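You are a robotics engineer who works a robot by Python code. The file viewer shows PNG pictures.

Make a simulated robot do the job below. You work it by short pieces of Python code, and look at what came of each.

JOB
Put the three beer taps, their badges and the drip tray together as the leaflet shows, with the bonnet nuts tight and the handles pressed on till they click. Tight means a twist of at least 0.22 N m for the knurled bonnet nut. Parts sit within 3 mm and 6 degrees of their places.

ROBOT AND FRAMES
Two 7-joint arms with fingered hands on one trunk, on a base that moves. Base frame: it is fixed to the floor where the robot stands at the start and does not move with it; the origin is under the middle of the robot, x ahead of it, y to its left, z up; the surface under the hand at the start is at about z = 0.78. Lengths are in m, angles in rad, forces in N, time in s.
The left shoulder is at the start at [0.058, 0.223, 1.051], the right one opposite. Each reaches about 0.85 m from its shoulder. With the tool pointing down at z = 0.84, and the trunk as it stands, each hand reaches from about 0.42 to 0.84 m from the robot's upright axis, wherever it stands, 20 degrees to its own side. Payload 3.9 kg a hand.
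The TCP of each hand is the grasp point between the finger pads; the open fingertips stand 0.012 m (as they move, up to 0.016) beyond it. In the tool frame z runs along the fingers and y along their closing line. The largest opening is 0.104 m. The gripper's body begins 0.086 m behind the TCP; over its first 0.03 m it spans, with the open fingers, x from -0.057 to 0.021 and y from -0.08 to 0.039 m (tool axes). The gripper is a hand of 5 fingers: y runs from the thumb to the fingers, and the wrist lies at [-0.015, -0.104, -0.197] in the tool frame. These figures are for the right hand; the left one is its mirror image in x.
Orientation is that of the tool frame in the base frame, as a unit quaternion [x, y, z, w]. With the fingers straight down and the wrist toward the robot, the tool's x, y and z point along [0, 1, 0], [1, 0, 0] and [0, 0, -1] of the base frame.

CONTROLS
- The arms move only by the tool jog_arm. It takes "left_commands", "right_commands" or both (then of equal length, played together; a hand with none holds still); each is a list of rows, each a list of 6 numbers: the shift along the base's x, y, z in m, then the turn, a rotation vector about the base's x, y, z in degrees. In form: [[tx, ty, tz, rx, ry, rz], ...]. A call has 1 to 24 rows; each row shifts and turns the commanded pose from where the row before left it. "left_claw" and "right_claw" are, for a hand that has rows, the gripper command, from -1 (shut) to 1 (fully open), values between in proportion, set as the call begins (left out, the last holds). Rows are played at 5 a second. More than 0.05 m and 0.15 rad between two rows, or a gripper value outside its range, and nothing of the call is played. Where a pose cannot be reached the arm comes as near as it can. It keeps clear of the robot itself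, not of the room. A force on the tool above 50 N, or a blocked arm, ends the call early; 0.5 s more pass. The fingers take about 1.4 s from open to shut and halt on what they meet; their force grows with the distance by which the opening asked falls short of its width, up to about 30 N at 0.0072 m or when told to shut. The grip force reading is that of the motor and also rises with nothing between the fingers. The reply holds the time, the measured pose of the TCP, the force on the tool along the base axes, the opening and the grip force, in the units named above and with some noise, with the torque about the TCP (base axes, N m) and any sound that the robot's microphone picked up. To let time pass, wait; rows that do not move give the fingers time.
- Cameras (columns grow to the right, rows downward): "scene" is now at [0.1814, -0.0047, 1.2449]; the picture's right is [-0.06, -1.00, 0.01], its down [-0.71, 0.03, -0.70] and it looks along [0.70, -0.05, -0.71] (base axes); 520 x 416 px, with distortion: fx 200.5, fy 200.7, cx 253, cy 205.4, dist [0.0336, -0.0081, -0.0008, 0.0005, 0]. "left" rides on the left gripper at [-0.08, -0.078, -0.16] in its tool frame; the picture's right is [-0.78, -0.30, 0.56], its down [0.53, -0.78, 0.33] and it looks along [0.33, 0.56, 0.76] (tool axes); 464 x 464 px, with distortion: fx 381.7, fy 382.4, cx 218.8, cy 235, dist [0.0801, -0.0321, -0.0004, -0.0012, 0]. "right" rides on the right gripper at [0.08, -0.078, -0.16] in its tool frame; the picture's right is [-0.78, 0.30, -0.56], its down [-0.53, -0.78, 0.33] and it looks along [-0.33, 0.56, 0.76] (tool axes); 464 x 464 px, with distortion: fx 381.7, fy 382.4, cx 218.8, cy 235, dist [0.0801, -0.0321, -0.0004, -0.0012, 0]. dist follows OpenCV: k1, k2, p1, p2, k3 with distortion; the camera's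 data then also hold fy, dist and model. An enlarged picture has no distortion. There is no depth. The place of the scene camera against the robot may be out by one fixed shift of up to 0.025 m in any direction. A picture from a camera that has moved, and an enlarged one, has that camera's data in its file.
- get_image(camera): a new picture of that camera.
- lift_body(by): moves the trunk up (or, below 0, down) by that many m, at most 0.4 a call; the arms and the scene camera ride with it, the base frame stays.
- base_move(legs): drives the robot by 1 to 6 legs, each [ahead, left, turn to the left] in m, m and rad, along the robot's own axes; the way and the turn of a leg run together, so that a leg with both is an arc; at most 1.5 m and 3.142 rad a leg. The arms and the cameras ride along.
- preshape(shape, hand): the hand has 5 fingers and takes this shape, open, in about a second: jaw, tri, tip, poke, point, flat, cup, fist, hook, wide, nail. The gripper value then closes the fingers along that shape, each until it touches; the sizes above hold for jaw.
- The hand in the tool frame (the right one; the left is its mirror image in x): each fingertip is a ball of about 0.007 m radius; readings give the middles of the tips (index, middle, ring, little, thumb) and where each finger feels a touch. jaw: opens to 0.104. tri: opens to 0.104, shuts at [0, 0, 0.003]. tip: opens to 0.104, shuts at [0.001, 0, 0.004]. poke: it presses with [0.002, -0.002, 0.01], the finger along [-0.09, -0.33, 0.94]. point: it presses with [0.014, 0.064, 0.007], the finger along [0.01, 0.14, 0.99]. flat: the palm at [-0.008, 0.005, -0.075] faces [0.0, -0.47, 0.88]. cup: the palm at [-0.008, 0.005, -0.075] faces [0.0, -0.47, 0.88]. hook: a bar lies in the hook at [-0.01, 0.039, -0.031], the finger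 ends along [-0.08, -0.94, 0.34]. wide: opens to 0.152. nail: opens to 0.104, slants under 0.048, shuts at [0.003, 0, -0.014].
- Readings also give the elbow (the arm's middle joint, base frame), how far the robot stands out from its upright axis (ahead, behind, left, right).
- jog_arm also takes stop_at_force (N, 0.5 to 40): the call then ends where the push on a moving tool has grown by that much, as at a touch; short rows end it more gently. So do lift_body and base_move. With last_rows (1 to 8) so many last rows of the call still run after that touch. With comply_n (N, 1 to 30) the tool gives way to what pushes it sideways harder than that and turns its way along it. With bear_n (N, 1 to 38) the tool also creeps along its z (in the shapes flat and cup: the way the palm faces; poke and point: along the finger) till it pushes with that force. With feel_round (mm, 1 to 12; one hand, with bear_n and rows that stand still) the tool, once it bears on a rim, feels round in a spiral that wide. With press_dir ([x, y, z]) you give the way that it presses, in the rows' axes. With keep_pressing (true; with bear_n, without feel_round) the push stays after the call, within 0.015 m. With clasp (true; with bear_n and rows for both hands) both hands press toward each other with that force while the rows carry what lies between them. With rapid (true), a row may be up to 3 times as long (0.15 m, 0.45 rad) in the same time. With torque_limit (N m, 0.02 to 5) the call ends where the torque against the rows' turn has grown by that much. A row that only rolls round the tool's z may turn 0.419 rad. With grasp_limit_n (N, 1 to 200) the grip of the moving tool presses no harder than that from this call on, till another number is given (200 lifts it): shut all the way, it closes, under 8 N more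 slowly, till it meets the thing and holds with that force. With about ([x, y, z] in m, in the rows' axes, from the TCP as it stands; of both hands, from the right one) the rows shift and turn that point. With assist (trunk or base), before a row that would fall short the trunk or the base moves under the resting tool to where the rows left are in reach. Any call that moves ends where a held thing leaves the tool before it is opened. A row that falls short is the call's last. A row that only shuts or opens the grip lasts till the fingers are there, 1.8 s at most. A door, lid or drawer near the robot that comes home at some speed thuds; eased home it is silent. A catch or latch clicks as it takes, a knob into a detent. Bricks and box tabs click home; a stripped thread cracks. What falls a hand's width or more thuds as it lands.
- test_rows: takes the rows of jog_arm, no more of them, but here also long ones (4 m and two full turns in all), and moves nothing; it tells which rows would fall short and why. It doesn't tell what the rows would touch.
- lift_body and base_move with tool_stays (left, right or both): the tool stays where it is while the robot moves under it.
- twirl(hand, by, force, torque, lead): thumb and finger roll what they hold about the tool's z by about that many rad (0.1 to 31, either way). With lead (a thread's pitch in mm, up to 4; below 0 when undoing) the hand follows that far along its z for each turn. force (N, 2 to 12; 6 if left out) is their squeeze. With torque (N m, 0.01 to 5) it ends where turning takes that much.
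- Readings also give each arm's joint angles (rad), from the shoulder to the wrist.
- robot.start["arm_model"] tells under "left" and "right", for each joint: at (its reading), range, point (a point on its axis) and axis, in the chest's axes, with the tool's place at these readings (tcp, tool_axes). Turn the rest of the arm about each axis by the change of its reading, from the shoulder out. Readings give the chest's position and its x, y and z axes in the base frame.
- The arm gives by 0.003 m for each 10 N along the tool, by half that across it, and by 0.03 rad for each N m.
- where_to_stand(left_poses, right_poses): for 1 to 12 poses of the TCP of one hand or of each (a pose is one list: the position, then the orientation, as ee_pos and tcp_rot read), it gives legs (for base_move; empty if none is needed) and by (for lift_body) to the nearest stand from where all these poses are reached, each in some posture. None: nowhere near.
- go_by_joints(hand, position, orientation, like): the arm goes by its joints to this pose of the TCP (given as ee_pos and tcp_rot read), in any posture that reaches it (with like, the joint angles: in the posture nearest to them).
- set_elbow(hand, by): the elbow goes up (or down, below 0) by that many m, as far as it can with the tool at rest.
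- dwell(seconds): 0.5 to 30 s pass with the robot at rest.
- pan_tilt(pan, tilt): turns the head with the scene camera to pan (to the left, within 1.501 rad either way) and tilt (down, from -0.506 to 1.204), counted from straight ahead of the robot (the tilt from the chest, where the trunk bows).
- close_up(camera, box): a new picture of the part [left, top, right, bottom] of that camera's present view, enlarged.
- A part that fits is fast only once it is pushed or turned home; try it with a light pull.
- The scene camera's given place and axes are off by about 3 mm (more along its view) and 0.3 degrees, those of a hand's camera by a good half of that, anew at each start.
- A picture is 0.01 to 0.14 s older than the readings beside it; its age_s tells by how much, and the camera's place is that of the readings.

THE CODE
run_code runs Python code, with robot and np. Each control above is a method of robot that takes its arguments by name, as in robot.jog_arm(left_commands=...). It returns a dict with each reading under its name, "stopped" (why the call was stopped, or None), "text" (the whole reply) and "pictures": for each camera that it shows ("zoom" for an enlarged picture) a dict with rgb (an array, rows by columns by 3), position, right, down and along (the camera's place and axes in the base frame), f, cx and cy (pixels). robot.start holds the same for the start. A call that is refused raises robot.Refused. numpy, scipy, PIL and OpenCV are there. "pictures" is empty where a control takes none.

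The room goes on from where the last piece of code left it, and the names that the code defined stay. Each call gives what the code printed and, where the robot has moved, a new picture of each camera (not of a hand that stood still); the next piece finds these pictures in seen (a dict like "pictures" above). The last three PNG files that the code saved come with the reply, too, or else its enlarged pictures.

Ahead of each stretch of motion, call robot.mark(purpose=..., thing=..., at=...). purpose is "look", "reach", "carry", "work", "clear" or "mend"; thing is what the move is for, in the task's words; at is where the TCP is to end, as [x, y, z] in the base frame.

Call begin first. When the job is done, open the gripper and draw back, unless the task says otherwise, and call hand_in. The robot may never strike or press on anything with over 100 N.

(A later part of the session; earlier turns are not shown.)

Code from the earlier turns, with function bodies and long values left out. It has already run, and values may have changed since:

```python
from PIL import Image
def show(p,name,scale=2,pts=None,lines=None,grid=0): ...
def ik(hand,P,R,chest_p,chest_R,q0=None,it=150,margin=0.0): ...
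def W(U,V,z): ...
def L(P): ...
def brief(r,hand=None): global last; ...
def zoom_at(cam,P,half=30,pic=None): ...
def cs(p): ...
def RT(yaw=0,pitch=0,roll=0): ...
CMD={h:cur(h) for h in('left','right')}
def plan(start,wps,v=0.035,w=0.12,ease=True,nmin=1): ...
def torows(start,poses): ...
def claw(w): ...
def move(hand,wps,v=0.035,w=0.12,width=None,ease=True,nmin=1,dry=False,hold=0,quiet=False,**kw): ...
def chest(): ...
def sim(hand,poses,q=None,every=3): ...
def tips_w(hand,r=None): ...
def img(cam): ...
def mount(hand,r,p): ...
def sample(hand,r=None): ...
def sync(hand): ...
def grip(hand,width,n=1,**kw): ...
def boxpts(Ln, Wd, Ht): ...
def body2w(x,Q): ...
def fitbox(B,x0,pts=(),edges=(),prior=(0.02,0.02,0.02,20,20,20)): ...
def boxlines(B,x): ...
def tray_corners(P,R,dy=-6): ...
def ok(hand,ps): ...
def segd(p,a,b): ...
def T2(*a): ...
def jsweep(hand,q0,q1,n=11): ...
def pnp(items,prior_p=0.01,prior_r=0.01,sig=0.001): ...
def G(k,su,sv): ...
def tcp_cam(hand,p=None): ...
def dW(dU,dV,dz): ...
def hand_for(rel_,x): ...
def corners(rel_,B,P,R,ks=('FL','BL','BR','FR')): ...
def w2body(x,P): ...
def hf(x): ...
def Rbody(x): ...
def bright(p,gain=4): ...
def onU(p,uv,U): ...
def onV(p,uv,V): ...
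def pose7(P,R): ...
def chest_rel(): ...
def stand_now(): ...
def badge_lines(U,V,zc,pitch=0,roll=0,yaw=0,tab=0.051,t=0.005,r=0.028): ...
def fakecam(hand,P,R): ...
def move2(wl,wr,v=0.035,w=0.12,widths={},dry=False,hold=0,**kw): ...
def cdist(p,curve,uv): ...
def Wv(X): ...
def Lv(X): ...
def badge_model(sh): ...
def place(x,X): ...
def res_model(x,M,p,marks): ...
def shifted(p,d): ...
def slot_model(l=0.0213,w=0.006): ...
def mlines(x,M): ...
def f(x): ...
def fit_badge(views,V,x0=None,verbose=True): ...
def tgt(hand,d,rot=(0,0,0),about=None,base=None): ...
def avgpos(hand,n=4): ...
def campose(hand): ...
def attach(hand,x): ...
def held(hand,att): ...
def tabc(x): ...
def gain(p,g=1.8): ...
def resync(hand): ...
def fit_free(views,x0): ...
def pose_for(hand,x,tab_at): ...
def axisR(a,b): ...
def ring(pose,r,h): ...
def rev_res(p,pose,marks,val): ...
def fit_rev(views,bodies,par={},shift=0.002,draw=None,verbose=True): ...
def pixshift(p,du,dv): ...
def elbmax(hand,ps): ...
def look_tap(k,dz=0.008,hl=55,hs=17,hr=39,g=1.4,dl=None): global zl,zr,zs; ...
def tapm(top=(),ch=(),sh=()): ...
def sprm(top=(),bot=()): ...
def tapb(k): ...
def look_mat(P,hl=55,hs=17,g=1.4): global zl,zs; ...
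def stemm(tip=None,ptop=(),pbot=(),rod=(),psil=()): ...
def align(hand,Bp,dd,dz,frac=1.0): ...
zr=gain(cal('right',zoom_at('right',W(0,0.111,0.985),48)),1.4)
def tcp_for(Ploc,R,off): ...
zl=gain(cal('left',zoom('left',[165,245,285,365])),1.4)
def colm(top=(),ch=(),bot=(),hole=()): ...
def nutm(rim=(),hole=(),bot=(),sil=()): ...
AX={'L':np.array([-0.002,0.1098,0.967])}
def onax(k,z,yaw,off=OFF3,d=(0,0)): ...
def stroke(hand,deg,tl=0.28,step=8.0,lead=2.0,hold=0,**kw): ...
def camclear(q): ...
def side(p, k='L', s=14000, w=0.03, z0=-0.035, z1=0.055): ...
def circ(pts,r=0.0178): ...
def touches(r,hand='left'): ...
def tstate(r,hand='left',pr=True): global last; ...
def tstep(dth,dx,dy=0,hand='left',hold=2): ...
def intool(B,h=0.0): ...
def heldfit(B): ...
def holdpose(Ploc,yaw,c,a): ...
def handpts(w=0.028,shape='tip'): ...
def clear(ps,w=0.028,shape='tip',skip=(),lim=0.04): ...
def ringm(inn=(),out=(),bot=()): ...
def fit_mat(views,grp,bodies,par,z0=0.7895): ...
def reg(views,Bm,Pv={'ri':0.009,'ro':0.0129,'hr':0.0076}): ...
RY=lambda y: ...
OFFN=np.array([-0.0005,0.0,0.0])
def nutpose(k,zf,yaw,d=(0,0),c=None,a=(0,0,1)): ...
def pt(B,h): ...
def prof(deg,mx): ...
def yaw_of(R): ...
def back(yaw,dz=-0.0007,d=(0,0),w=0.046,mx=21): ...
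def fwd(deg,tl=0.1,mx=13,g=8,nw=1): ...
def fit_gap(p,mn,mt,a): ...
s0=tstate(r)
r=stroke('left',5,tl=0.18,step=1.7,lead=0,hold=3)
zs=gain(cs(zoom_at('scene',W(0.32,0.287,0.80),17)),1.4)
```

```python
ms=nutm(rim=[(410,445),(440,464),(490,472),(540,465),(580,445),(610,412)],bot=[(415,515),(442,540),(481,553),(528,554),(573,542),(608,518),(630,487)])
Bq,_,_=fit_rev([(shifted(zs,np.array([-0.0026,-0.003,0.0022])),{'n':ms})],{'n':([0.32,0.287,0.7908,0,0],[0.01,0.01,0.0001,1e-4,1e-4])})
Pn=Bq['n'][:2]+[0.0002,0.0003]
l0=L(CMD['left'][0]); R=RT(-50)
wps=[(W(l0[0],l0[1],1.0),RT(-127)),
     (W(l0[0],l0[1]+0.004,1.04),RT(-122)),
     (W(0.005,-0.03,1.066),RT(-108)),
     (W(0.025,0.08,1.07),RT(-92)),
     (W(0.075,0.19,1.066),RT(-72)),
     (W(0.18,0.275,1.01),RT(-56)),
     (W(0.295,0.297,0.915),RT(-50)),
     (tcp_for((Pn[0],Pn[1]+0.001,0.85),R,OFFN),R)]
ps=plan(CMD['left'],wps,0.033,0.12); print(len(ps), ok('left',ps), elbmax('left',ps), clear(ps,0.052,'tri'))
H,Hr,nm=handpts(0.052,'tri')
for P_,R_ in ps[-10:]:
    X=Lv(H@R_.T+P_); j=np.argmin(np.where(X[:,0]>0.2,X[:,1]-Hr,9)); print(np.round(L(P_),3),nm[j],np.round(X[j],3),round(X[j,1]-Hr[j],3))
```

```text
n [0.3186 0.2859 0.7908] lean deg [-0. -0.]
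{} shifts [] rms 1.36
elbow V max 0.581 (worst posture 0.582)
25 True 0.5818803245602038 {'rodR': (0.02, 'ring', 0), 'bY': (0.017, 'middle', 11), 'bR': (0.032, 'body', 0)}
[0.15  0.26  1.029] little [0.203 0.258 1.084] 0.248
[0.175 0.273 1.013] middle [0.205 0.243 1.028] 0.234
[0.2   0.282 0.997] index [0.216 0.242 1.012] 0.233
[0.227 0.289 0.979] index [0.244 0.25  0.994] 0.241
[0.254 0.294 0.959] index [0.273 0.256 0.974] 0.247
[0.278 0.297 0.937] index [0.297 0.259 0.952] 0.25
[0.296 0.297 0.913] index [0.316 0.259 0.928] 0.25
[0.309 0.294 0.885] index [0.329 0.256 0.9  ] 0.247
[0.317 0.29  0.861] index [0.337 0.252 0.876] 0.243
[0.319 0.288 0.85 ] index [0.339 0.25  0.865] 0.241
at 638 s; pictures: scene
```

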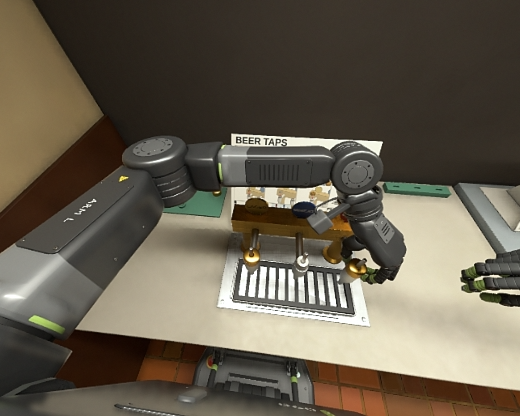

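```python
robot.mark(purpose='clear',thing='bonnet nut of the right tap',at=[float(x) for x in W(l0[0],l0[1],1.04)])
ps=[CMD['left']]+plan(CMD['left'],[(W(l0[0],l0[1],1.0),RT(-127)),(W(l0[0],l0[1]+0.004,1.04),RT(-122))],0.022,0.12)
r=robot.jog_arm(left_commands=torows(CMD['left'],ps),left_claw=claw(0.054),grasp_limit_n=8); brief(r,'left'); CMD['left']=ps[-1]
if not r['stopped']:
    robot.mark(purpose='reach',thing='bonnet nut for the middle tap',at=[float(x) for x in W(Pn[0],Pn[1],0.806)])
    w2=wps[2:]+[(tcp_for((Pn[0],Pn[1],0.8065),R,OFFN),R)]
    ps=plan(CMD['left'],w2,0.034,0.12); print(len(ps))
    assert ok('left',ps)
    r=move('left',w2,v=0.034,w=0.12)
    print(np.round(r['left_fingertips'],4), touches(r)); print(L(tcp_cam('left')[0]))
    look_mat((Pn[0],Pn[1],0.80),hl=75,hs=17)
```

```text
t=640.3 stop=None
 left UVz=[ 0.0027 -0.1065  1.0411] zaxis=[-0.001  0.003 -1.   ] yaw=-122.8 F=[ 0.1 -0.2  0. ] T=[ 0.    0.02 -0.01] w=0.0540 gf=0.1 q=[ 1.65 -0.03 -1.51  1.57  1.98 -1.08 -0.61]
  | left joints allow a turn about the tool's z of: [1.047, -1.92]
23
t=645.5 stop=None
 left UVz=[0.3189 0.2874 0.8081] zaxis=[-0.001 -0.004 -1.   ] yaw=-50.9 F=[0.2 0.1 0.1] T=[0.   0.01 0.  ] w=0.0540 gf=0.0 q=[ 1.26  0.62 -1.62  1.03  1.9  -0.68 -0.72]
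  | left joints allow a turn about the tool's z of: [0.524, -0.175]
  meas-cmd [-0.0003  0.0009  0.0016] 0.96
[[-0.0099  0.0342  0.0044]
 [ 0.0085  0.0342  0.0039]
 [ 0.025  -0.0068 -0.0552]
 [ 0.0357 -0.0083 -0.062 ]
 [ 0.0004 -0.0347  0.0022]] []
[0.3195 0.2885 0.809 ]
at 646 s; pictures: scene, left, zl.png, zs.png
```

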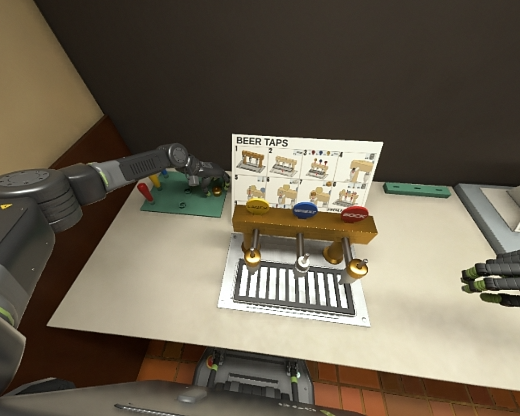

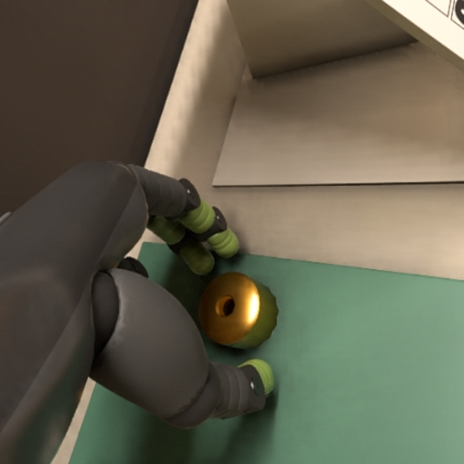

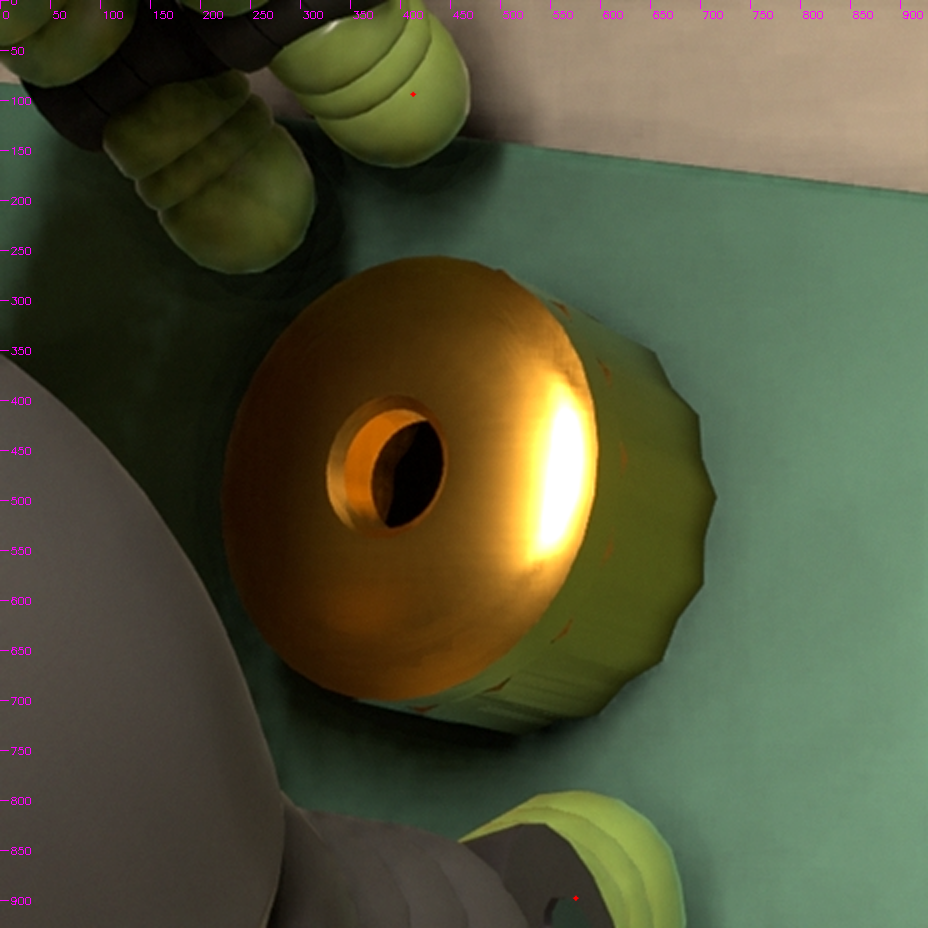

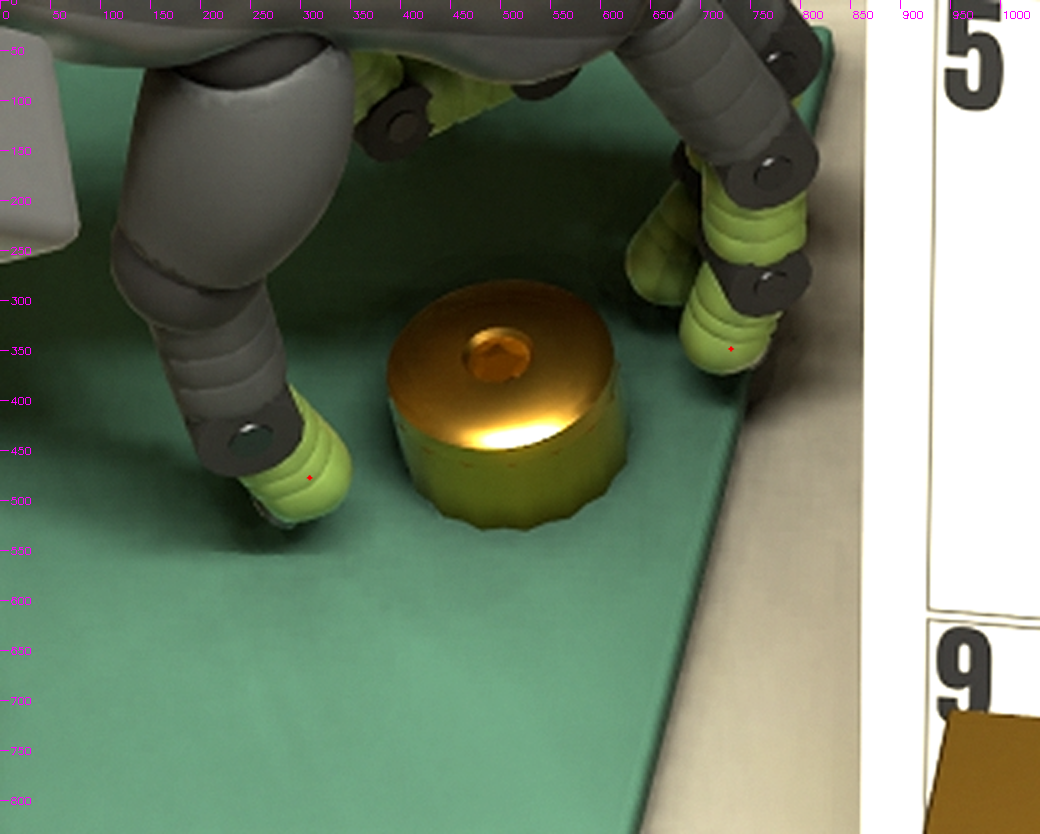

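```python
ml=nutm(rim=[(435,256),(360,270),(292,320),(238,410),(222,500),(240,595),(290,665),(355,697),(400,699),(475,675),(540,605),(585,525),(598,450),(583,365),(545,300)],
        hole=[(397,395),(348,418),(327,472),(340,520),(380,537),(425,514),(447,462),(435,412)],
        bot=[(656,352),(699,415),(717,498),(704,583),(662,661),(597,715),(522,735)])
B1,_,_=fit_rev([(zl,{'n':ml})],{'n':([0.319,0.287,0.7905,0,0],[0.01,0.01,0.01,1e-4,1e-4])})
c_,a_=intool(B1['n']); print(c_,a_, L(tcp_cam('left')[0]))
if np.hypot(c_[0]+0.0005,c_[1])<0.0022:
    r=grip('left',0.0,n=1,grasp_limit_n=8)
    print(np.round(r['left_fingertips'],4), touches(r))
    look_mat((Pn[0],Pn[1],0.80),hl=75,hs=17)
```

```text
n [0.3184 0.2876 0.7914] lean deg [ 0. -0.]
{} shifts [] rms 1.73
[-0.0015 -0.0001  0.0176] [ 0.1 -0.1] [0.3195 0.2885 0.809 ]
t=647.5 stop=None
 left UVz=[0.319  0.2878 0.8085] zaxis=[ 0.001 -0.002 -1.   ] yaw=-50.9 F=[-0.1  0.8  0.4] T=[ 0.01 -0.01  0.04] w=0.0282 gf=7.8 q=[ 1.26  0.62 -1.62  1.03  1.9  -0.68 -0.71]
  | left_mean force: [-0.17, -0.07, 0.09]
  | left_touch: [[-0.0073, 0.0162, 0.0037], [0.0075, 0.0164, 0.0044], -, -, [0.0, -0.0197, 0.0027]]
  | right_mean force: [0.12, 0.15, 0.08]
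  | left joints allow a turn about the tool's z of: [0.524, -0.175]
[[-0.0095  0.0199  0.0045]
 [ 0.0085  0.0199  0.0036]
 [ 0.0246 -0.0063 -0.0622]
 [ 0.0357 -0.0074 -0.0662]
 [ 0.0001 -0.0239  0.0022]] [[-0.0073, 0.0162, 0.0037], [0.0075, 0.0164, 0.0044], [0.0, -0.0197, 0.0027]]
at 647 s; pictures: scene, left, zl.png, zs.png
```

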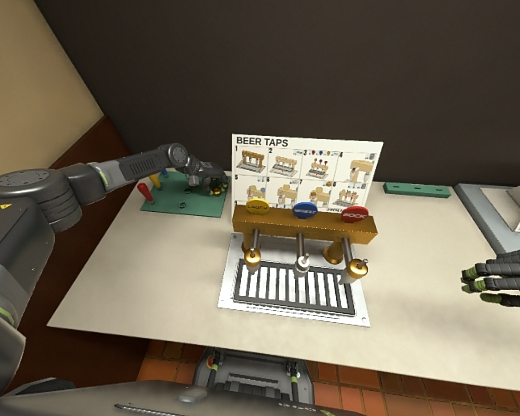

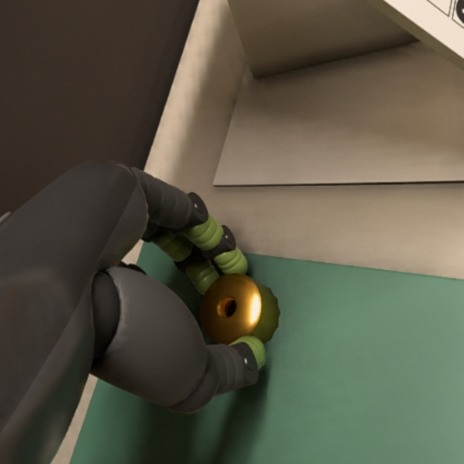

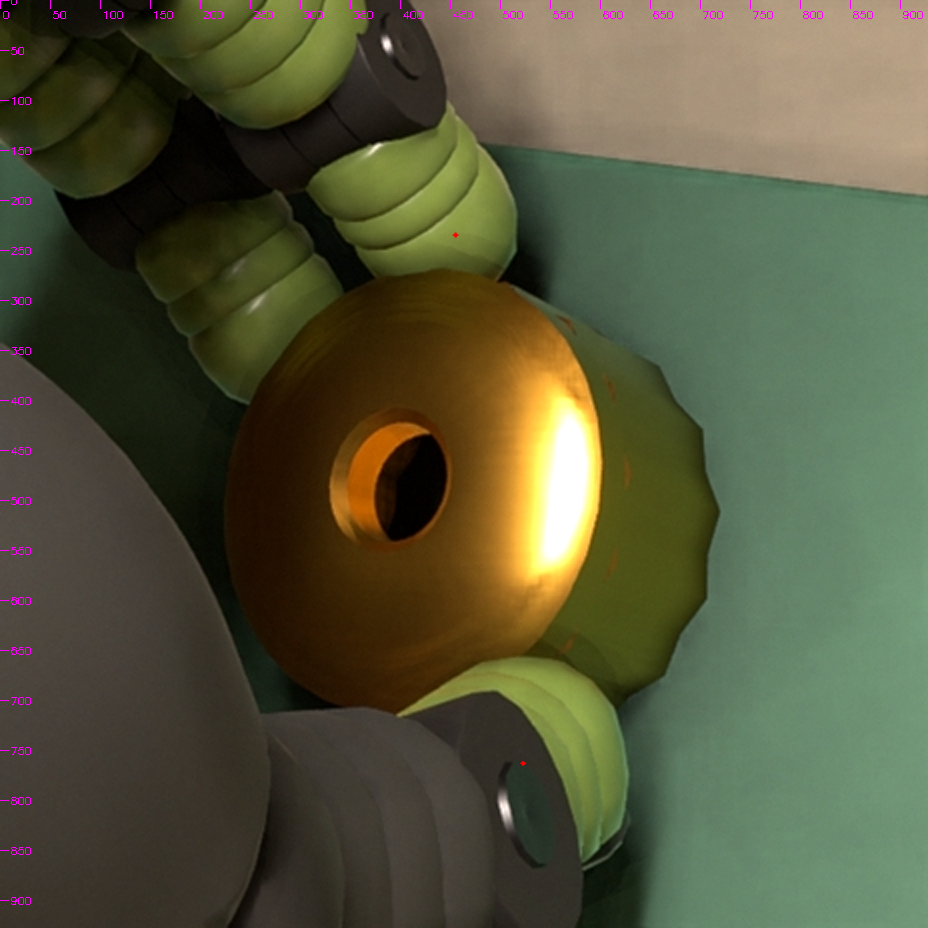

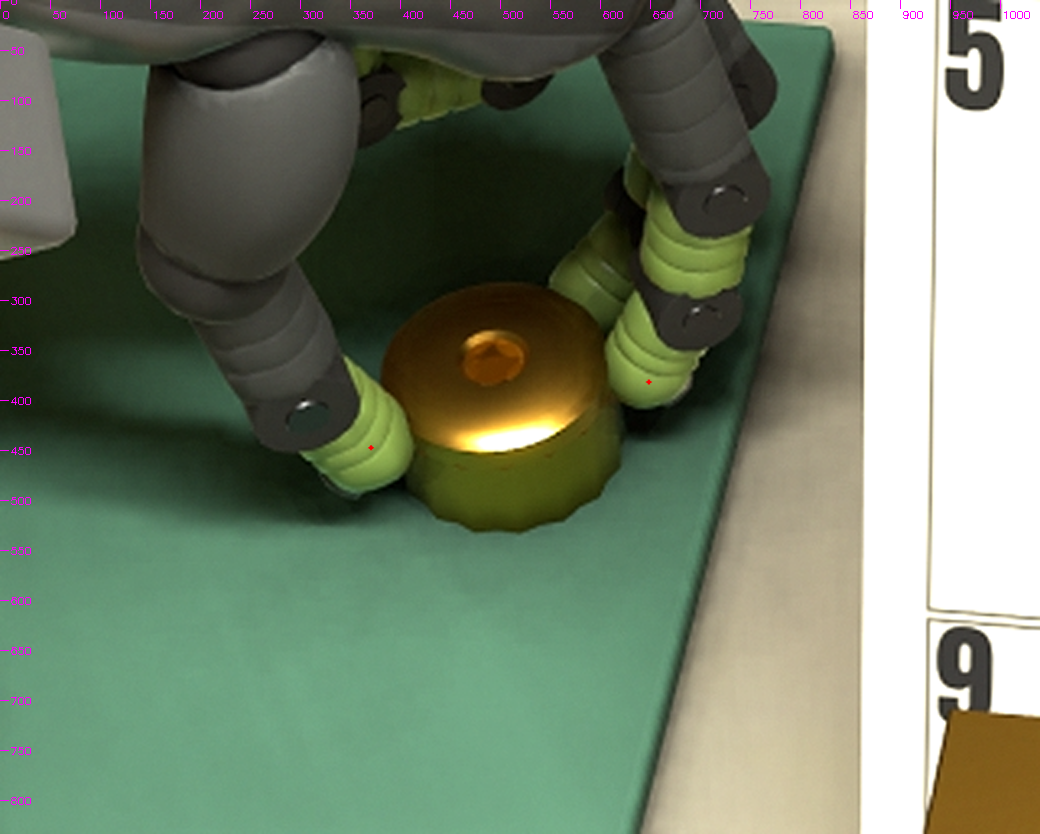

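```python
cN=np.array([-0.0012,-0.001,0.0176])
l0=L(CMD['left'][0])
wps=[(W(l0[0],l0[1]+0.001,0.84),RT(-50)),
     (W(0.295,0.297,0.92),RT(-50)),
     (W(0.18,0.275,1.02),RT(-50)),
     (W(0.07,0.195,1.074),RT(-46)),
     (W(0.018,0.09,1.074),RT(-30)),
     (W(0.002,0.02,1.06),RT(-14)),
     nutpose('M',1.022,-8,d=(0.001,-0.0003))]
ps=plan(CMD['left'],wps,0.033,0.12); print(len(ps), ok('left',ps), elbmax('left',ps), clear(ps,0.036,'tri'))
q=sim('left',ps)
ys=np.arange(10,-171,-15); q0=q.copy()
for y in ys:
    P,R=onax('M',0.976,y)
    q0,e=ik('left',P,R,*chest(),q0,60,0.0); print(y,round(e,4),np.round(q0,2),camclear(q0)[1:],clear([(P,R)],0.046,'tri',skip=('rodM',)))
```

```text
elbow V max 0.587 (worst posture 0.587)
21 True 0.5872217587779964 {'bY': (0.027, 'middle', 14), 'bB': (0.037, 'middle', 20), 'rodM': (0.02, 'thumb', 20)}
0 0.0001 [ 1.29  0.64 -1.64  1.07  1.88 -0.68 -0.66] tcp [0.319 0.287 0.822] elb [-0.001  0.484  1.119] wr [0.264 0.377 1.019]
3 0.0001 [ 1.47  0.78 -1.67  1.32  1.82 -0.77 -0.47] tcp [0.299 0.296 0.912] elb [-0.02   0.523  1.17 ] wr [0.244 0.386 1.109]
6 0.0001 [ 1.64  0.97 -1.7   1.69  1.71 -0.84 -0.2 ] tcp [0.233 0.29  0.984] elb [-0.062  0.563  1.209] wr [0.178 0.38  1.181]
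9 0.0001 [ 1.78  1.09 -1.69  2.04  1.6  -0.93  0.12] tcp [0.153 0.263 1.037] elb [-0.097  0.586  1.232] wr [0.096 0.352 1.234]
12 0.0001 [ 1.91  1.03 -1.65  2.32  1.49 -1.03  0.57] tcp [0.077 0.204 1.073] elb [-0.086  0.575  1.258] wr [0.016 0.29  1.271]
15 0.0002 [ 1.97  0.65 -1.63  2.45  1.27 -1.23  1.32] tcp [0.028 0.118 1.074] elb [-0.011  0.489  1.301] wr [-0.05   0.19   1.271]
18 0.0001 [ 2.01  0.15 -1.63  2.29  1.27 -1.5   1.92] tcp [0.003 0.026 1.062] elb [0.035 0.333 1.333] wr [-0.094  0.068  1.26 ]
20 0.0 [ 1.99 -0.   -1.67  2.2   1.26 -1.57  2.1 ] tcp [-0.     0.001  1.04 ] elb [0.039 0.285 1.324] wr [-0.101  0.031  1.237]
10 0.0 [ 1.88 -0.16 -1.81  2.11  1.25 -1.67  2.45] (0.0853, 0.062) {'bB': (0.031, 'index', 0)}
-5 0.0002 [ 1.89 -0.08 -1.84  2.2   1.12 -1.55  2.26] (0.0685, 0.08) {'bB': (0.031, 'middle', 0)}
-20 0.0 [ 1.91  0.   -1.87  2.26  1.01 -1.39  2.04] (0.0447, 0.095) {'bB': (0.03, 'middle', 0)}
-35 0.0 [ 1.91  0.1  -1.9   2.29  0.93 -1.2   1.8 ] (0.0153, 0.104) {'bB': (0.025, 'little', 0)}
-50 0.0001 [ 1.93  0.18 -1.94  2.28  0.91 -0.98  1.53] (0.0223, 0.103) {'bB': (0.018, 'little', 0)}
-65 0.0001 [ 1.96  0.23 -1.99  2.25  0.98 -0.73  1.22] (0.0553, 0.09) {'bB': (0.018, 'little', 0)}
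-80 0.0002 [ 2.06  0.22 -2.1   2.18  1.18 -0.44  0.84] (0.0824, 0.066) {'rodL': (0.037, 'thumb', 0), 'bB': (0.022, 'little', 0)}
-95 0.0002 [ 2.09  0.19 -2.16  2.09  1.82 -0.29  0.02] (0.0986, 0.037) {'rodL': (0.035, 'thumb', 0), 'bB': (0.031, 'little', 0)}
-110 0.0 [ 1.87  0.28 -1.95  1.98  2.02 -0.59 -0.49] (0.1053, 0.005) {'bB': (0.03, 'body', 0)}
-125 0.0 [ 1.75  0.26 -1.83  1.87  2.14 -0.82 -0.84] (0.1018, -0.028) {'bB': (0.023, 'body', 0)}
-140 0.0002 [ 1.69  0.21 -1.76  1.76  2.22 -1.03 -1.12] (0.0897, -0.055) {'bB': (0.02, 'body', 0)}
-155 0.0001 [ 1.65  0.13 -1.72  1.65  2.26 -1.22 -1.35] (0.0733, -0.076) {'bB': (0.018, 'thumb', 0)}
-170 0.0001 [ 1.64  0.05 -1.71  1.56  2.27 -1.4  -1.57] (0.0579, -0.088) {'bB': (0.01, 'thumb', 0)}
at 647 s; pictures: scene
```

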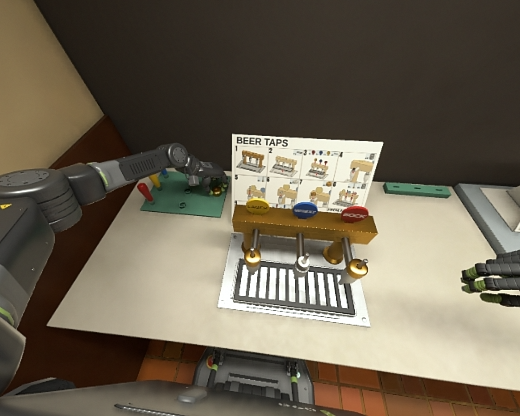

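```python
robot.mark(purpose='carry',thing='bonnet nut to the middle tap',at=[float(x) for x in W(AX['M'][0],AX['M'][1],0.983)])
r=move('left',wps,v=0.033,w=0.12,hold=1)
print(np.round(r['left_fingertips'],4), touches(r))
print(L(tcp_cam('left')[0]))
look_tap('M',dz=0.04,hl=75,hs=22,hr=42,dl=0.045)
```

```text
t=652.2 stop=None
 left UVz=[-0.0012  0.0011  1.0405] zaxis=[ 0.007  0.    -1.   ] yaw=-8.8 F=[-0.4 -0.9 -0.6] T=[-0.02  0.   -0.01] w=0.0277 gf=8.0 q=[ 1.99  0.   -1.66  2.21  1.26 -1.57  2.09]
  | left_touch: [[-0.0069, 0.0159, 0.0042], [0.0071, 0.0164, 0.0045], -, -, [0.0004, -0.0198, 0.0041]]
  | left joints allow a turn about the tool's z of: [4.712, -1.222]
  meas-cmd [-0.0012 -0.0002  0.0009] 0.88
[[-0.0079  0.0205  0.0044]
 [ 0.0085  0.0199  0.0036]
 [ 0.0251 -0.0043 -0.0643]
 [ 0.0368 -0.0059 -0.0706]
 [-0.0016 -0.0236  0.0029]] [[-0.0069, 0.0159, 0.0042], [0.0071, 0.0164, 0.0045], [0.0004, -0.0198, 0.0041]]
[-0.0004  0.002   1.0415]
at 652 s; pictures: scene, left, zl.png, zs.png, zr.png
```

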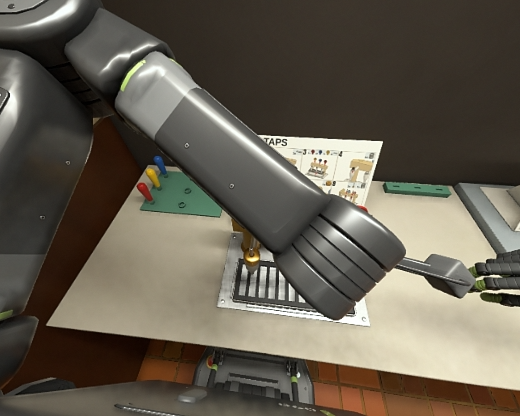

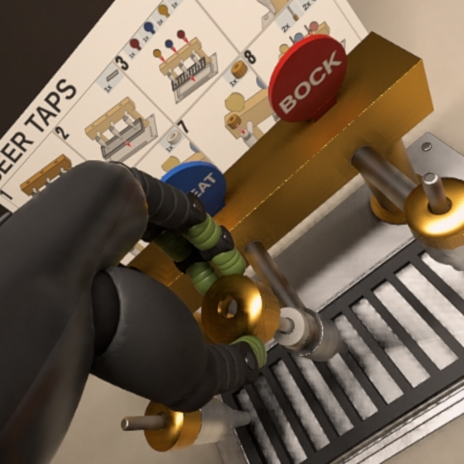

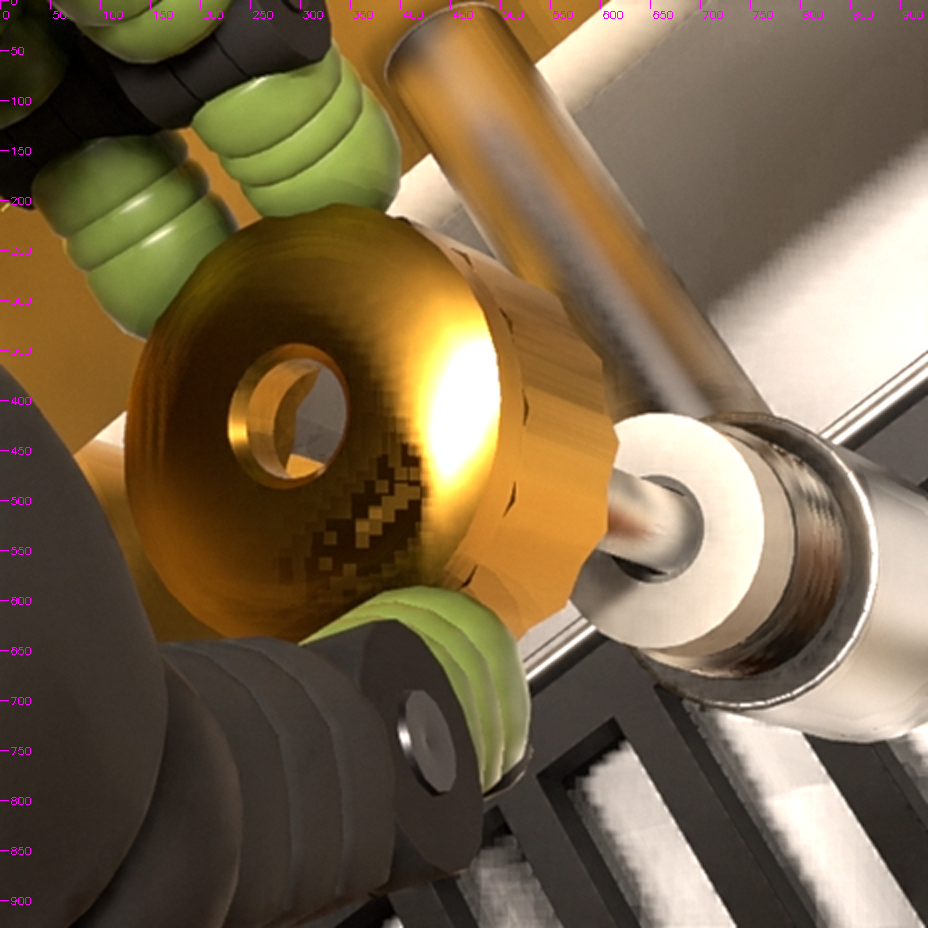

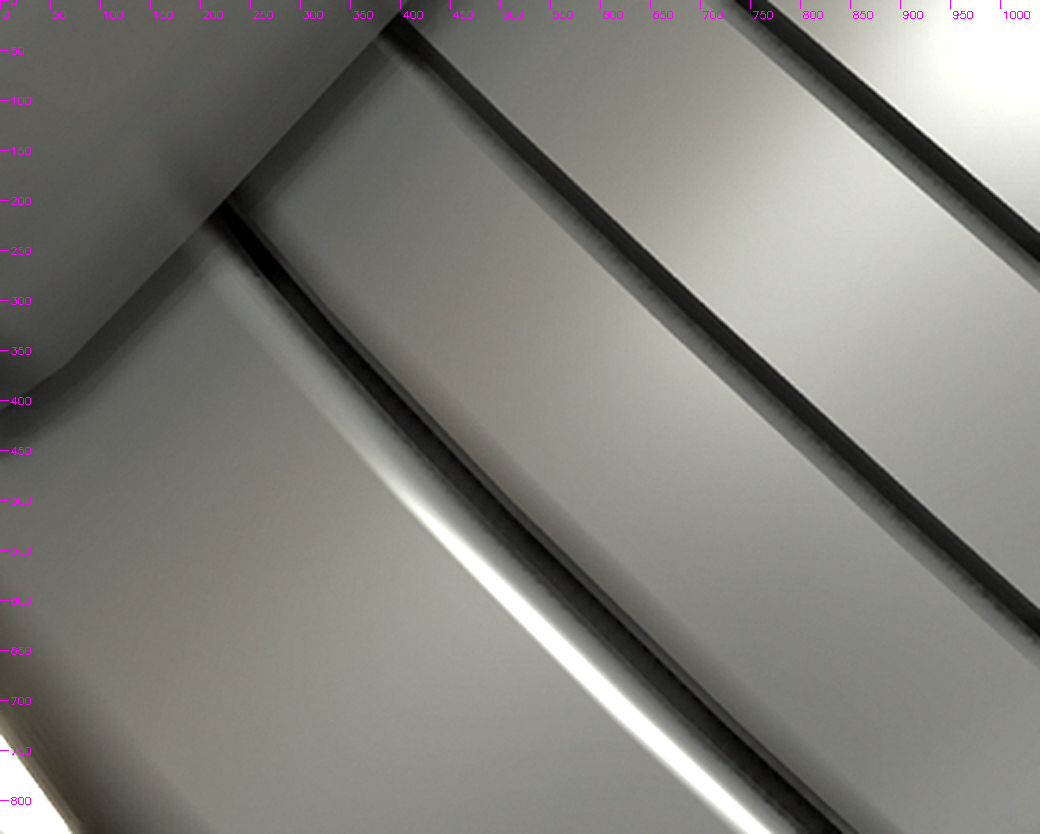

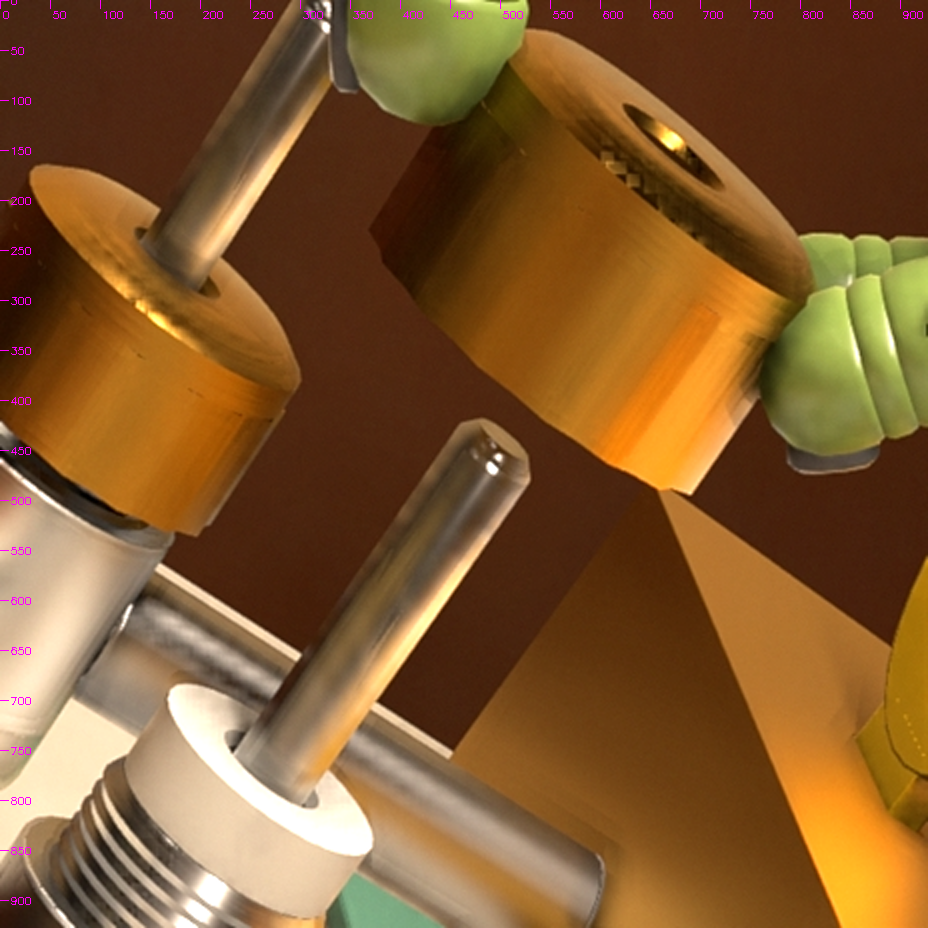

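```python
ml={'n':nutm(rim=[(340,203),(270,217),(200,265),(145,350),(125,445),(137,535),(180,605),(225,637),(450,555),(485,480),(499,405),(490,330),(455,265),(410,222)],
        hole=[(297,343),(250,366),(228,420),(242,470),(280,488),(326,468),(349,412),(336,362)],bot=[(603,360),(619,443),(607,530),(569,603)]),
    'c':colm(top=[(665,412),(625,420),(735,445),(761,500),(760,560),(728,618),(668,648),(610,638),(575,605)],ch=[(660,475),(692,490),(703,528),(688,566),(650,582),(620,568)]),
    's':stemm(rod=[(616,469),(650,482),(600,548),(635,564)])}
mr={'n':nutm(hole=[(624,104),(655,112),(695,146),(724,184),(712,186),(672,163),(638,130)],bot=[(370,232),(380,262),(418,308),(477,366),(545,420),(610,463),(662,489),(691,494)],sil=[(375,222),(425,135),(700,480),(755,400)]),
    'c':colm(top=[(185,684),(167,700),(180,745),(230,800),(290,840),(345,856),(373,843),(360,805),(335,777),(240,703)],ch=[(228,731),(226,743),(250,775),(300,805),(318,805),(316,790)]),
    's':stemm(tip=(503,440),rod=[(455,432),(370,553),(265,705),(528,485),(440,612),(345,750)])}
a=AX['M']
bod={'n':([a[0],a[1],1.022,0,0],[.005,.005,.005,.1,.1]),'c':([a[0],a[1],0.967,0,0],[.004,.004,.001,.01,.01]),'s':([a[0],a[1],0.9445,0,0],[.004,.004,.003,.03,.03])}
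B,_,S=fit_rev([(zl,ml),(zr,mr)],bod,shift=0.01,draw=[0,1])
print('hole',np.round(pt(B['n'],0.021),4),'rod tip',np.round(pt(B['s'],0.07),4),'collar',np.round(B['c'][:3],4))
print(intool(B['n']),L(tcp_cam('left')[0]))
```

```text
n [-0.0012  0.0003  1.0227] lean deg [-0.8  0.7]
c [ 0.0005 -0.      0.9679] lean deg [-0.5 -0.5]
s [0.001  0.0006 0.945 ] lean deg [-0.5 -0.9]
{} shifts [0.0001 0.0006 0.003 ] rms 1.97
hole [-0.0015  0.0006  1.0437] rod tip [ 0.0005 -0.0006  1.015 ] collar [ 0.0005 -0.      0.9679]
(array([-0.0019, -0.0006,  0.0187]), array([-0.7,  0.7])) [-0.0004  0.002   1.0415]
at 652 s; pictures: f0.png, f1.png
```

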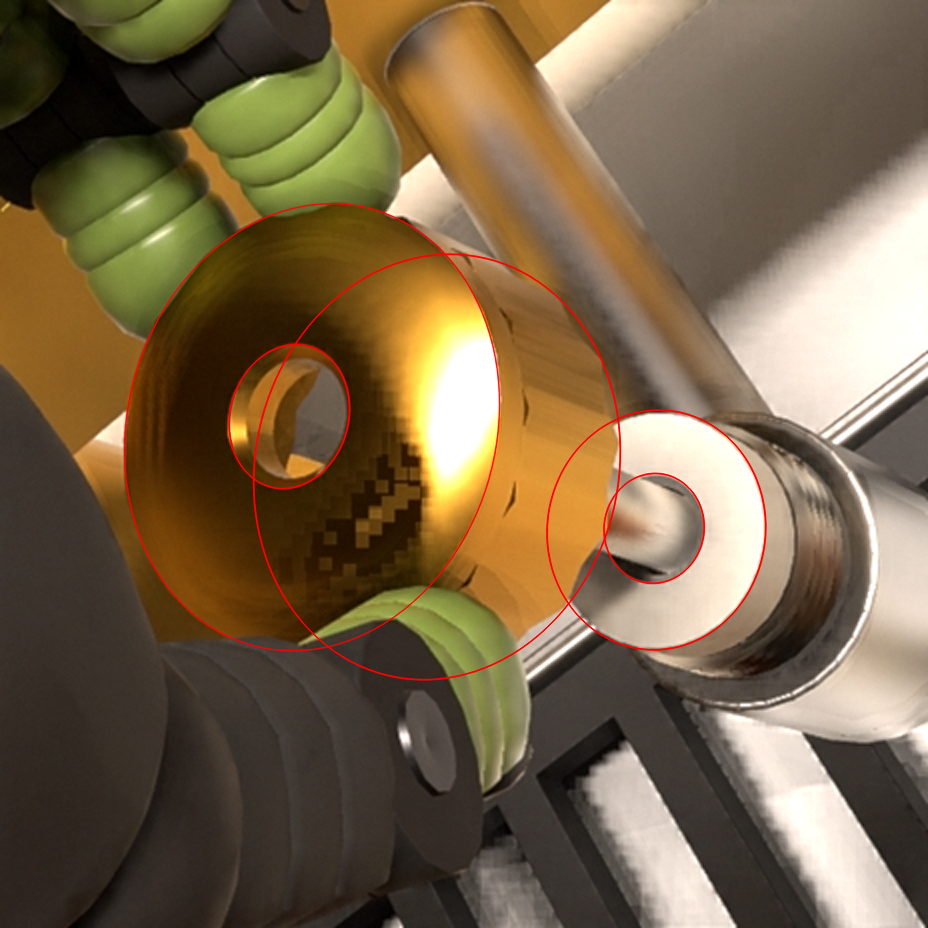

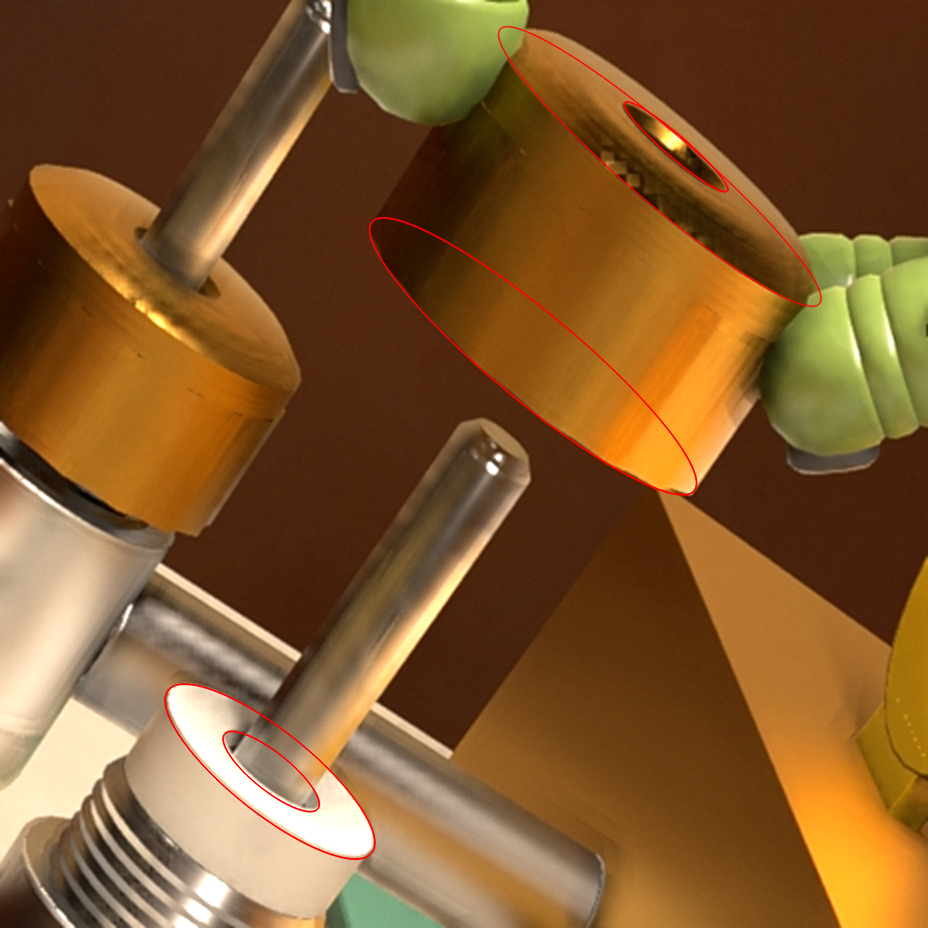

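```python
wps=[tgt('left',(0.0014,-0.0009,-0.012)),tgt('left',(0.0013,-0.0007,-0.059))]
r=move('left',wps,v=0.005,stop_at_force=3)
print(np.round(r['left_fingertips'],4), touches(r))
print(L(tcp_cam('left')[0]))
look_tap('M',dz=0.015,hl=75,hs=22,hr=42,dl=0.012)
S0=side(zr,'M'); Image.fromarray(S0).save('zs.png')
```

```text
t=655.7 stop=stopped in row 14 (left hand): the force on the tool changed by as much as was asked; the commanded pose now lies on the row's line, as far along as the tool got
 left UVz=[0.0015 0.0005 0.9835] zaxis=[ 0.004  0.001 -1.   ] yaw=-8.9 F=[-1.9 -0.6 -0.6] T=[-0.02 -0.02  0.03] w=0.0297 gf=8.3 q=[ 1.77 -0.02 -1.75  2.21  1.04 -1.65  2.11]
  | left_touch: [[-0.0082, 0.015, 0.0036], [0.0071, 0.0146, 0.0036], -, -, [0.0, -0.019, 0.0025]]
  | left joints allow a turn about the tool's z of: [1.396, -1.047]
  | stopped in row 14 (left hand): the force on the tool changed by as much as was asked; the commanded pose now lies on the row's line, as far along as the tool got
  meas-cmd [0. 0. 0.] 0.0
[[-0.0083  0.0195  0.0043]
 [ 0.0085  0.0199  0.0036]
 [ 0.0251 -0.0043 -0.0643]
 [ 0.0368 -0.0059 -0.0706]
 [-0.0016 -0.0236  0.0029]] [[-0.0082, 0.015, 0.0036], [0.0071, 0.0146, 0.0036], [0.0, -0.019, 0.0025]]
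[0.0011 0.0011 0.9845]
at 656 s; pictures: scene, left, zl.png, zr.png, zs.png
```

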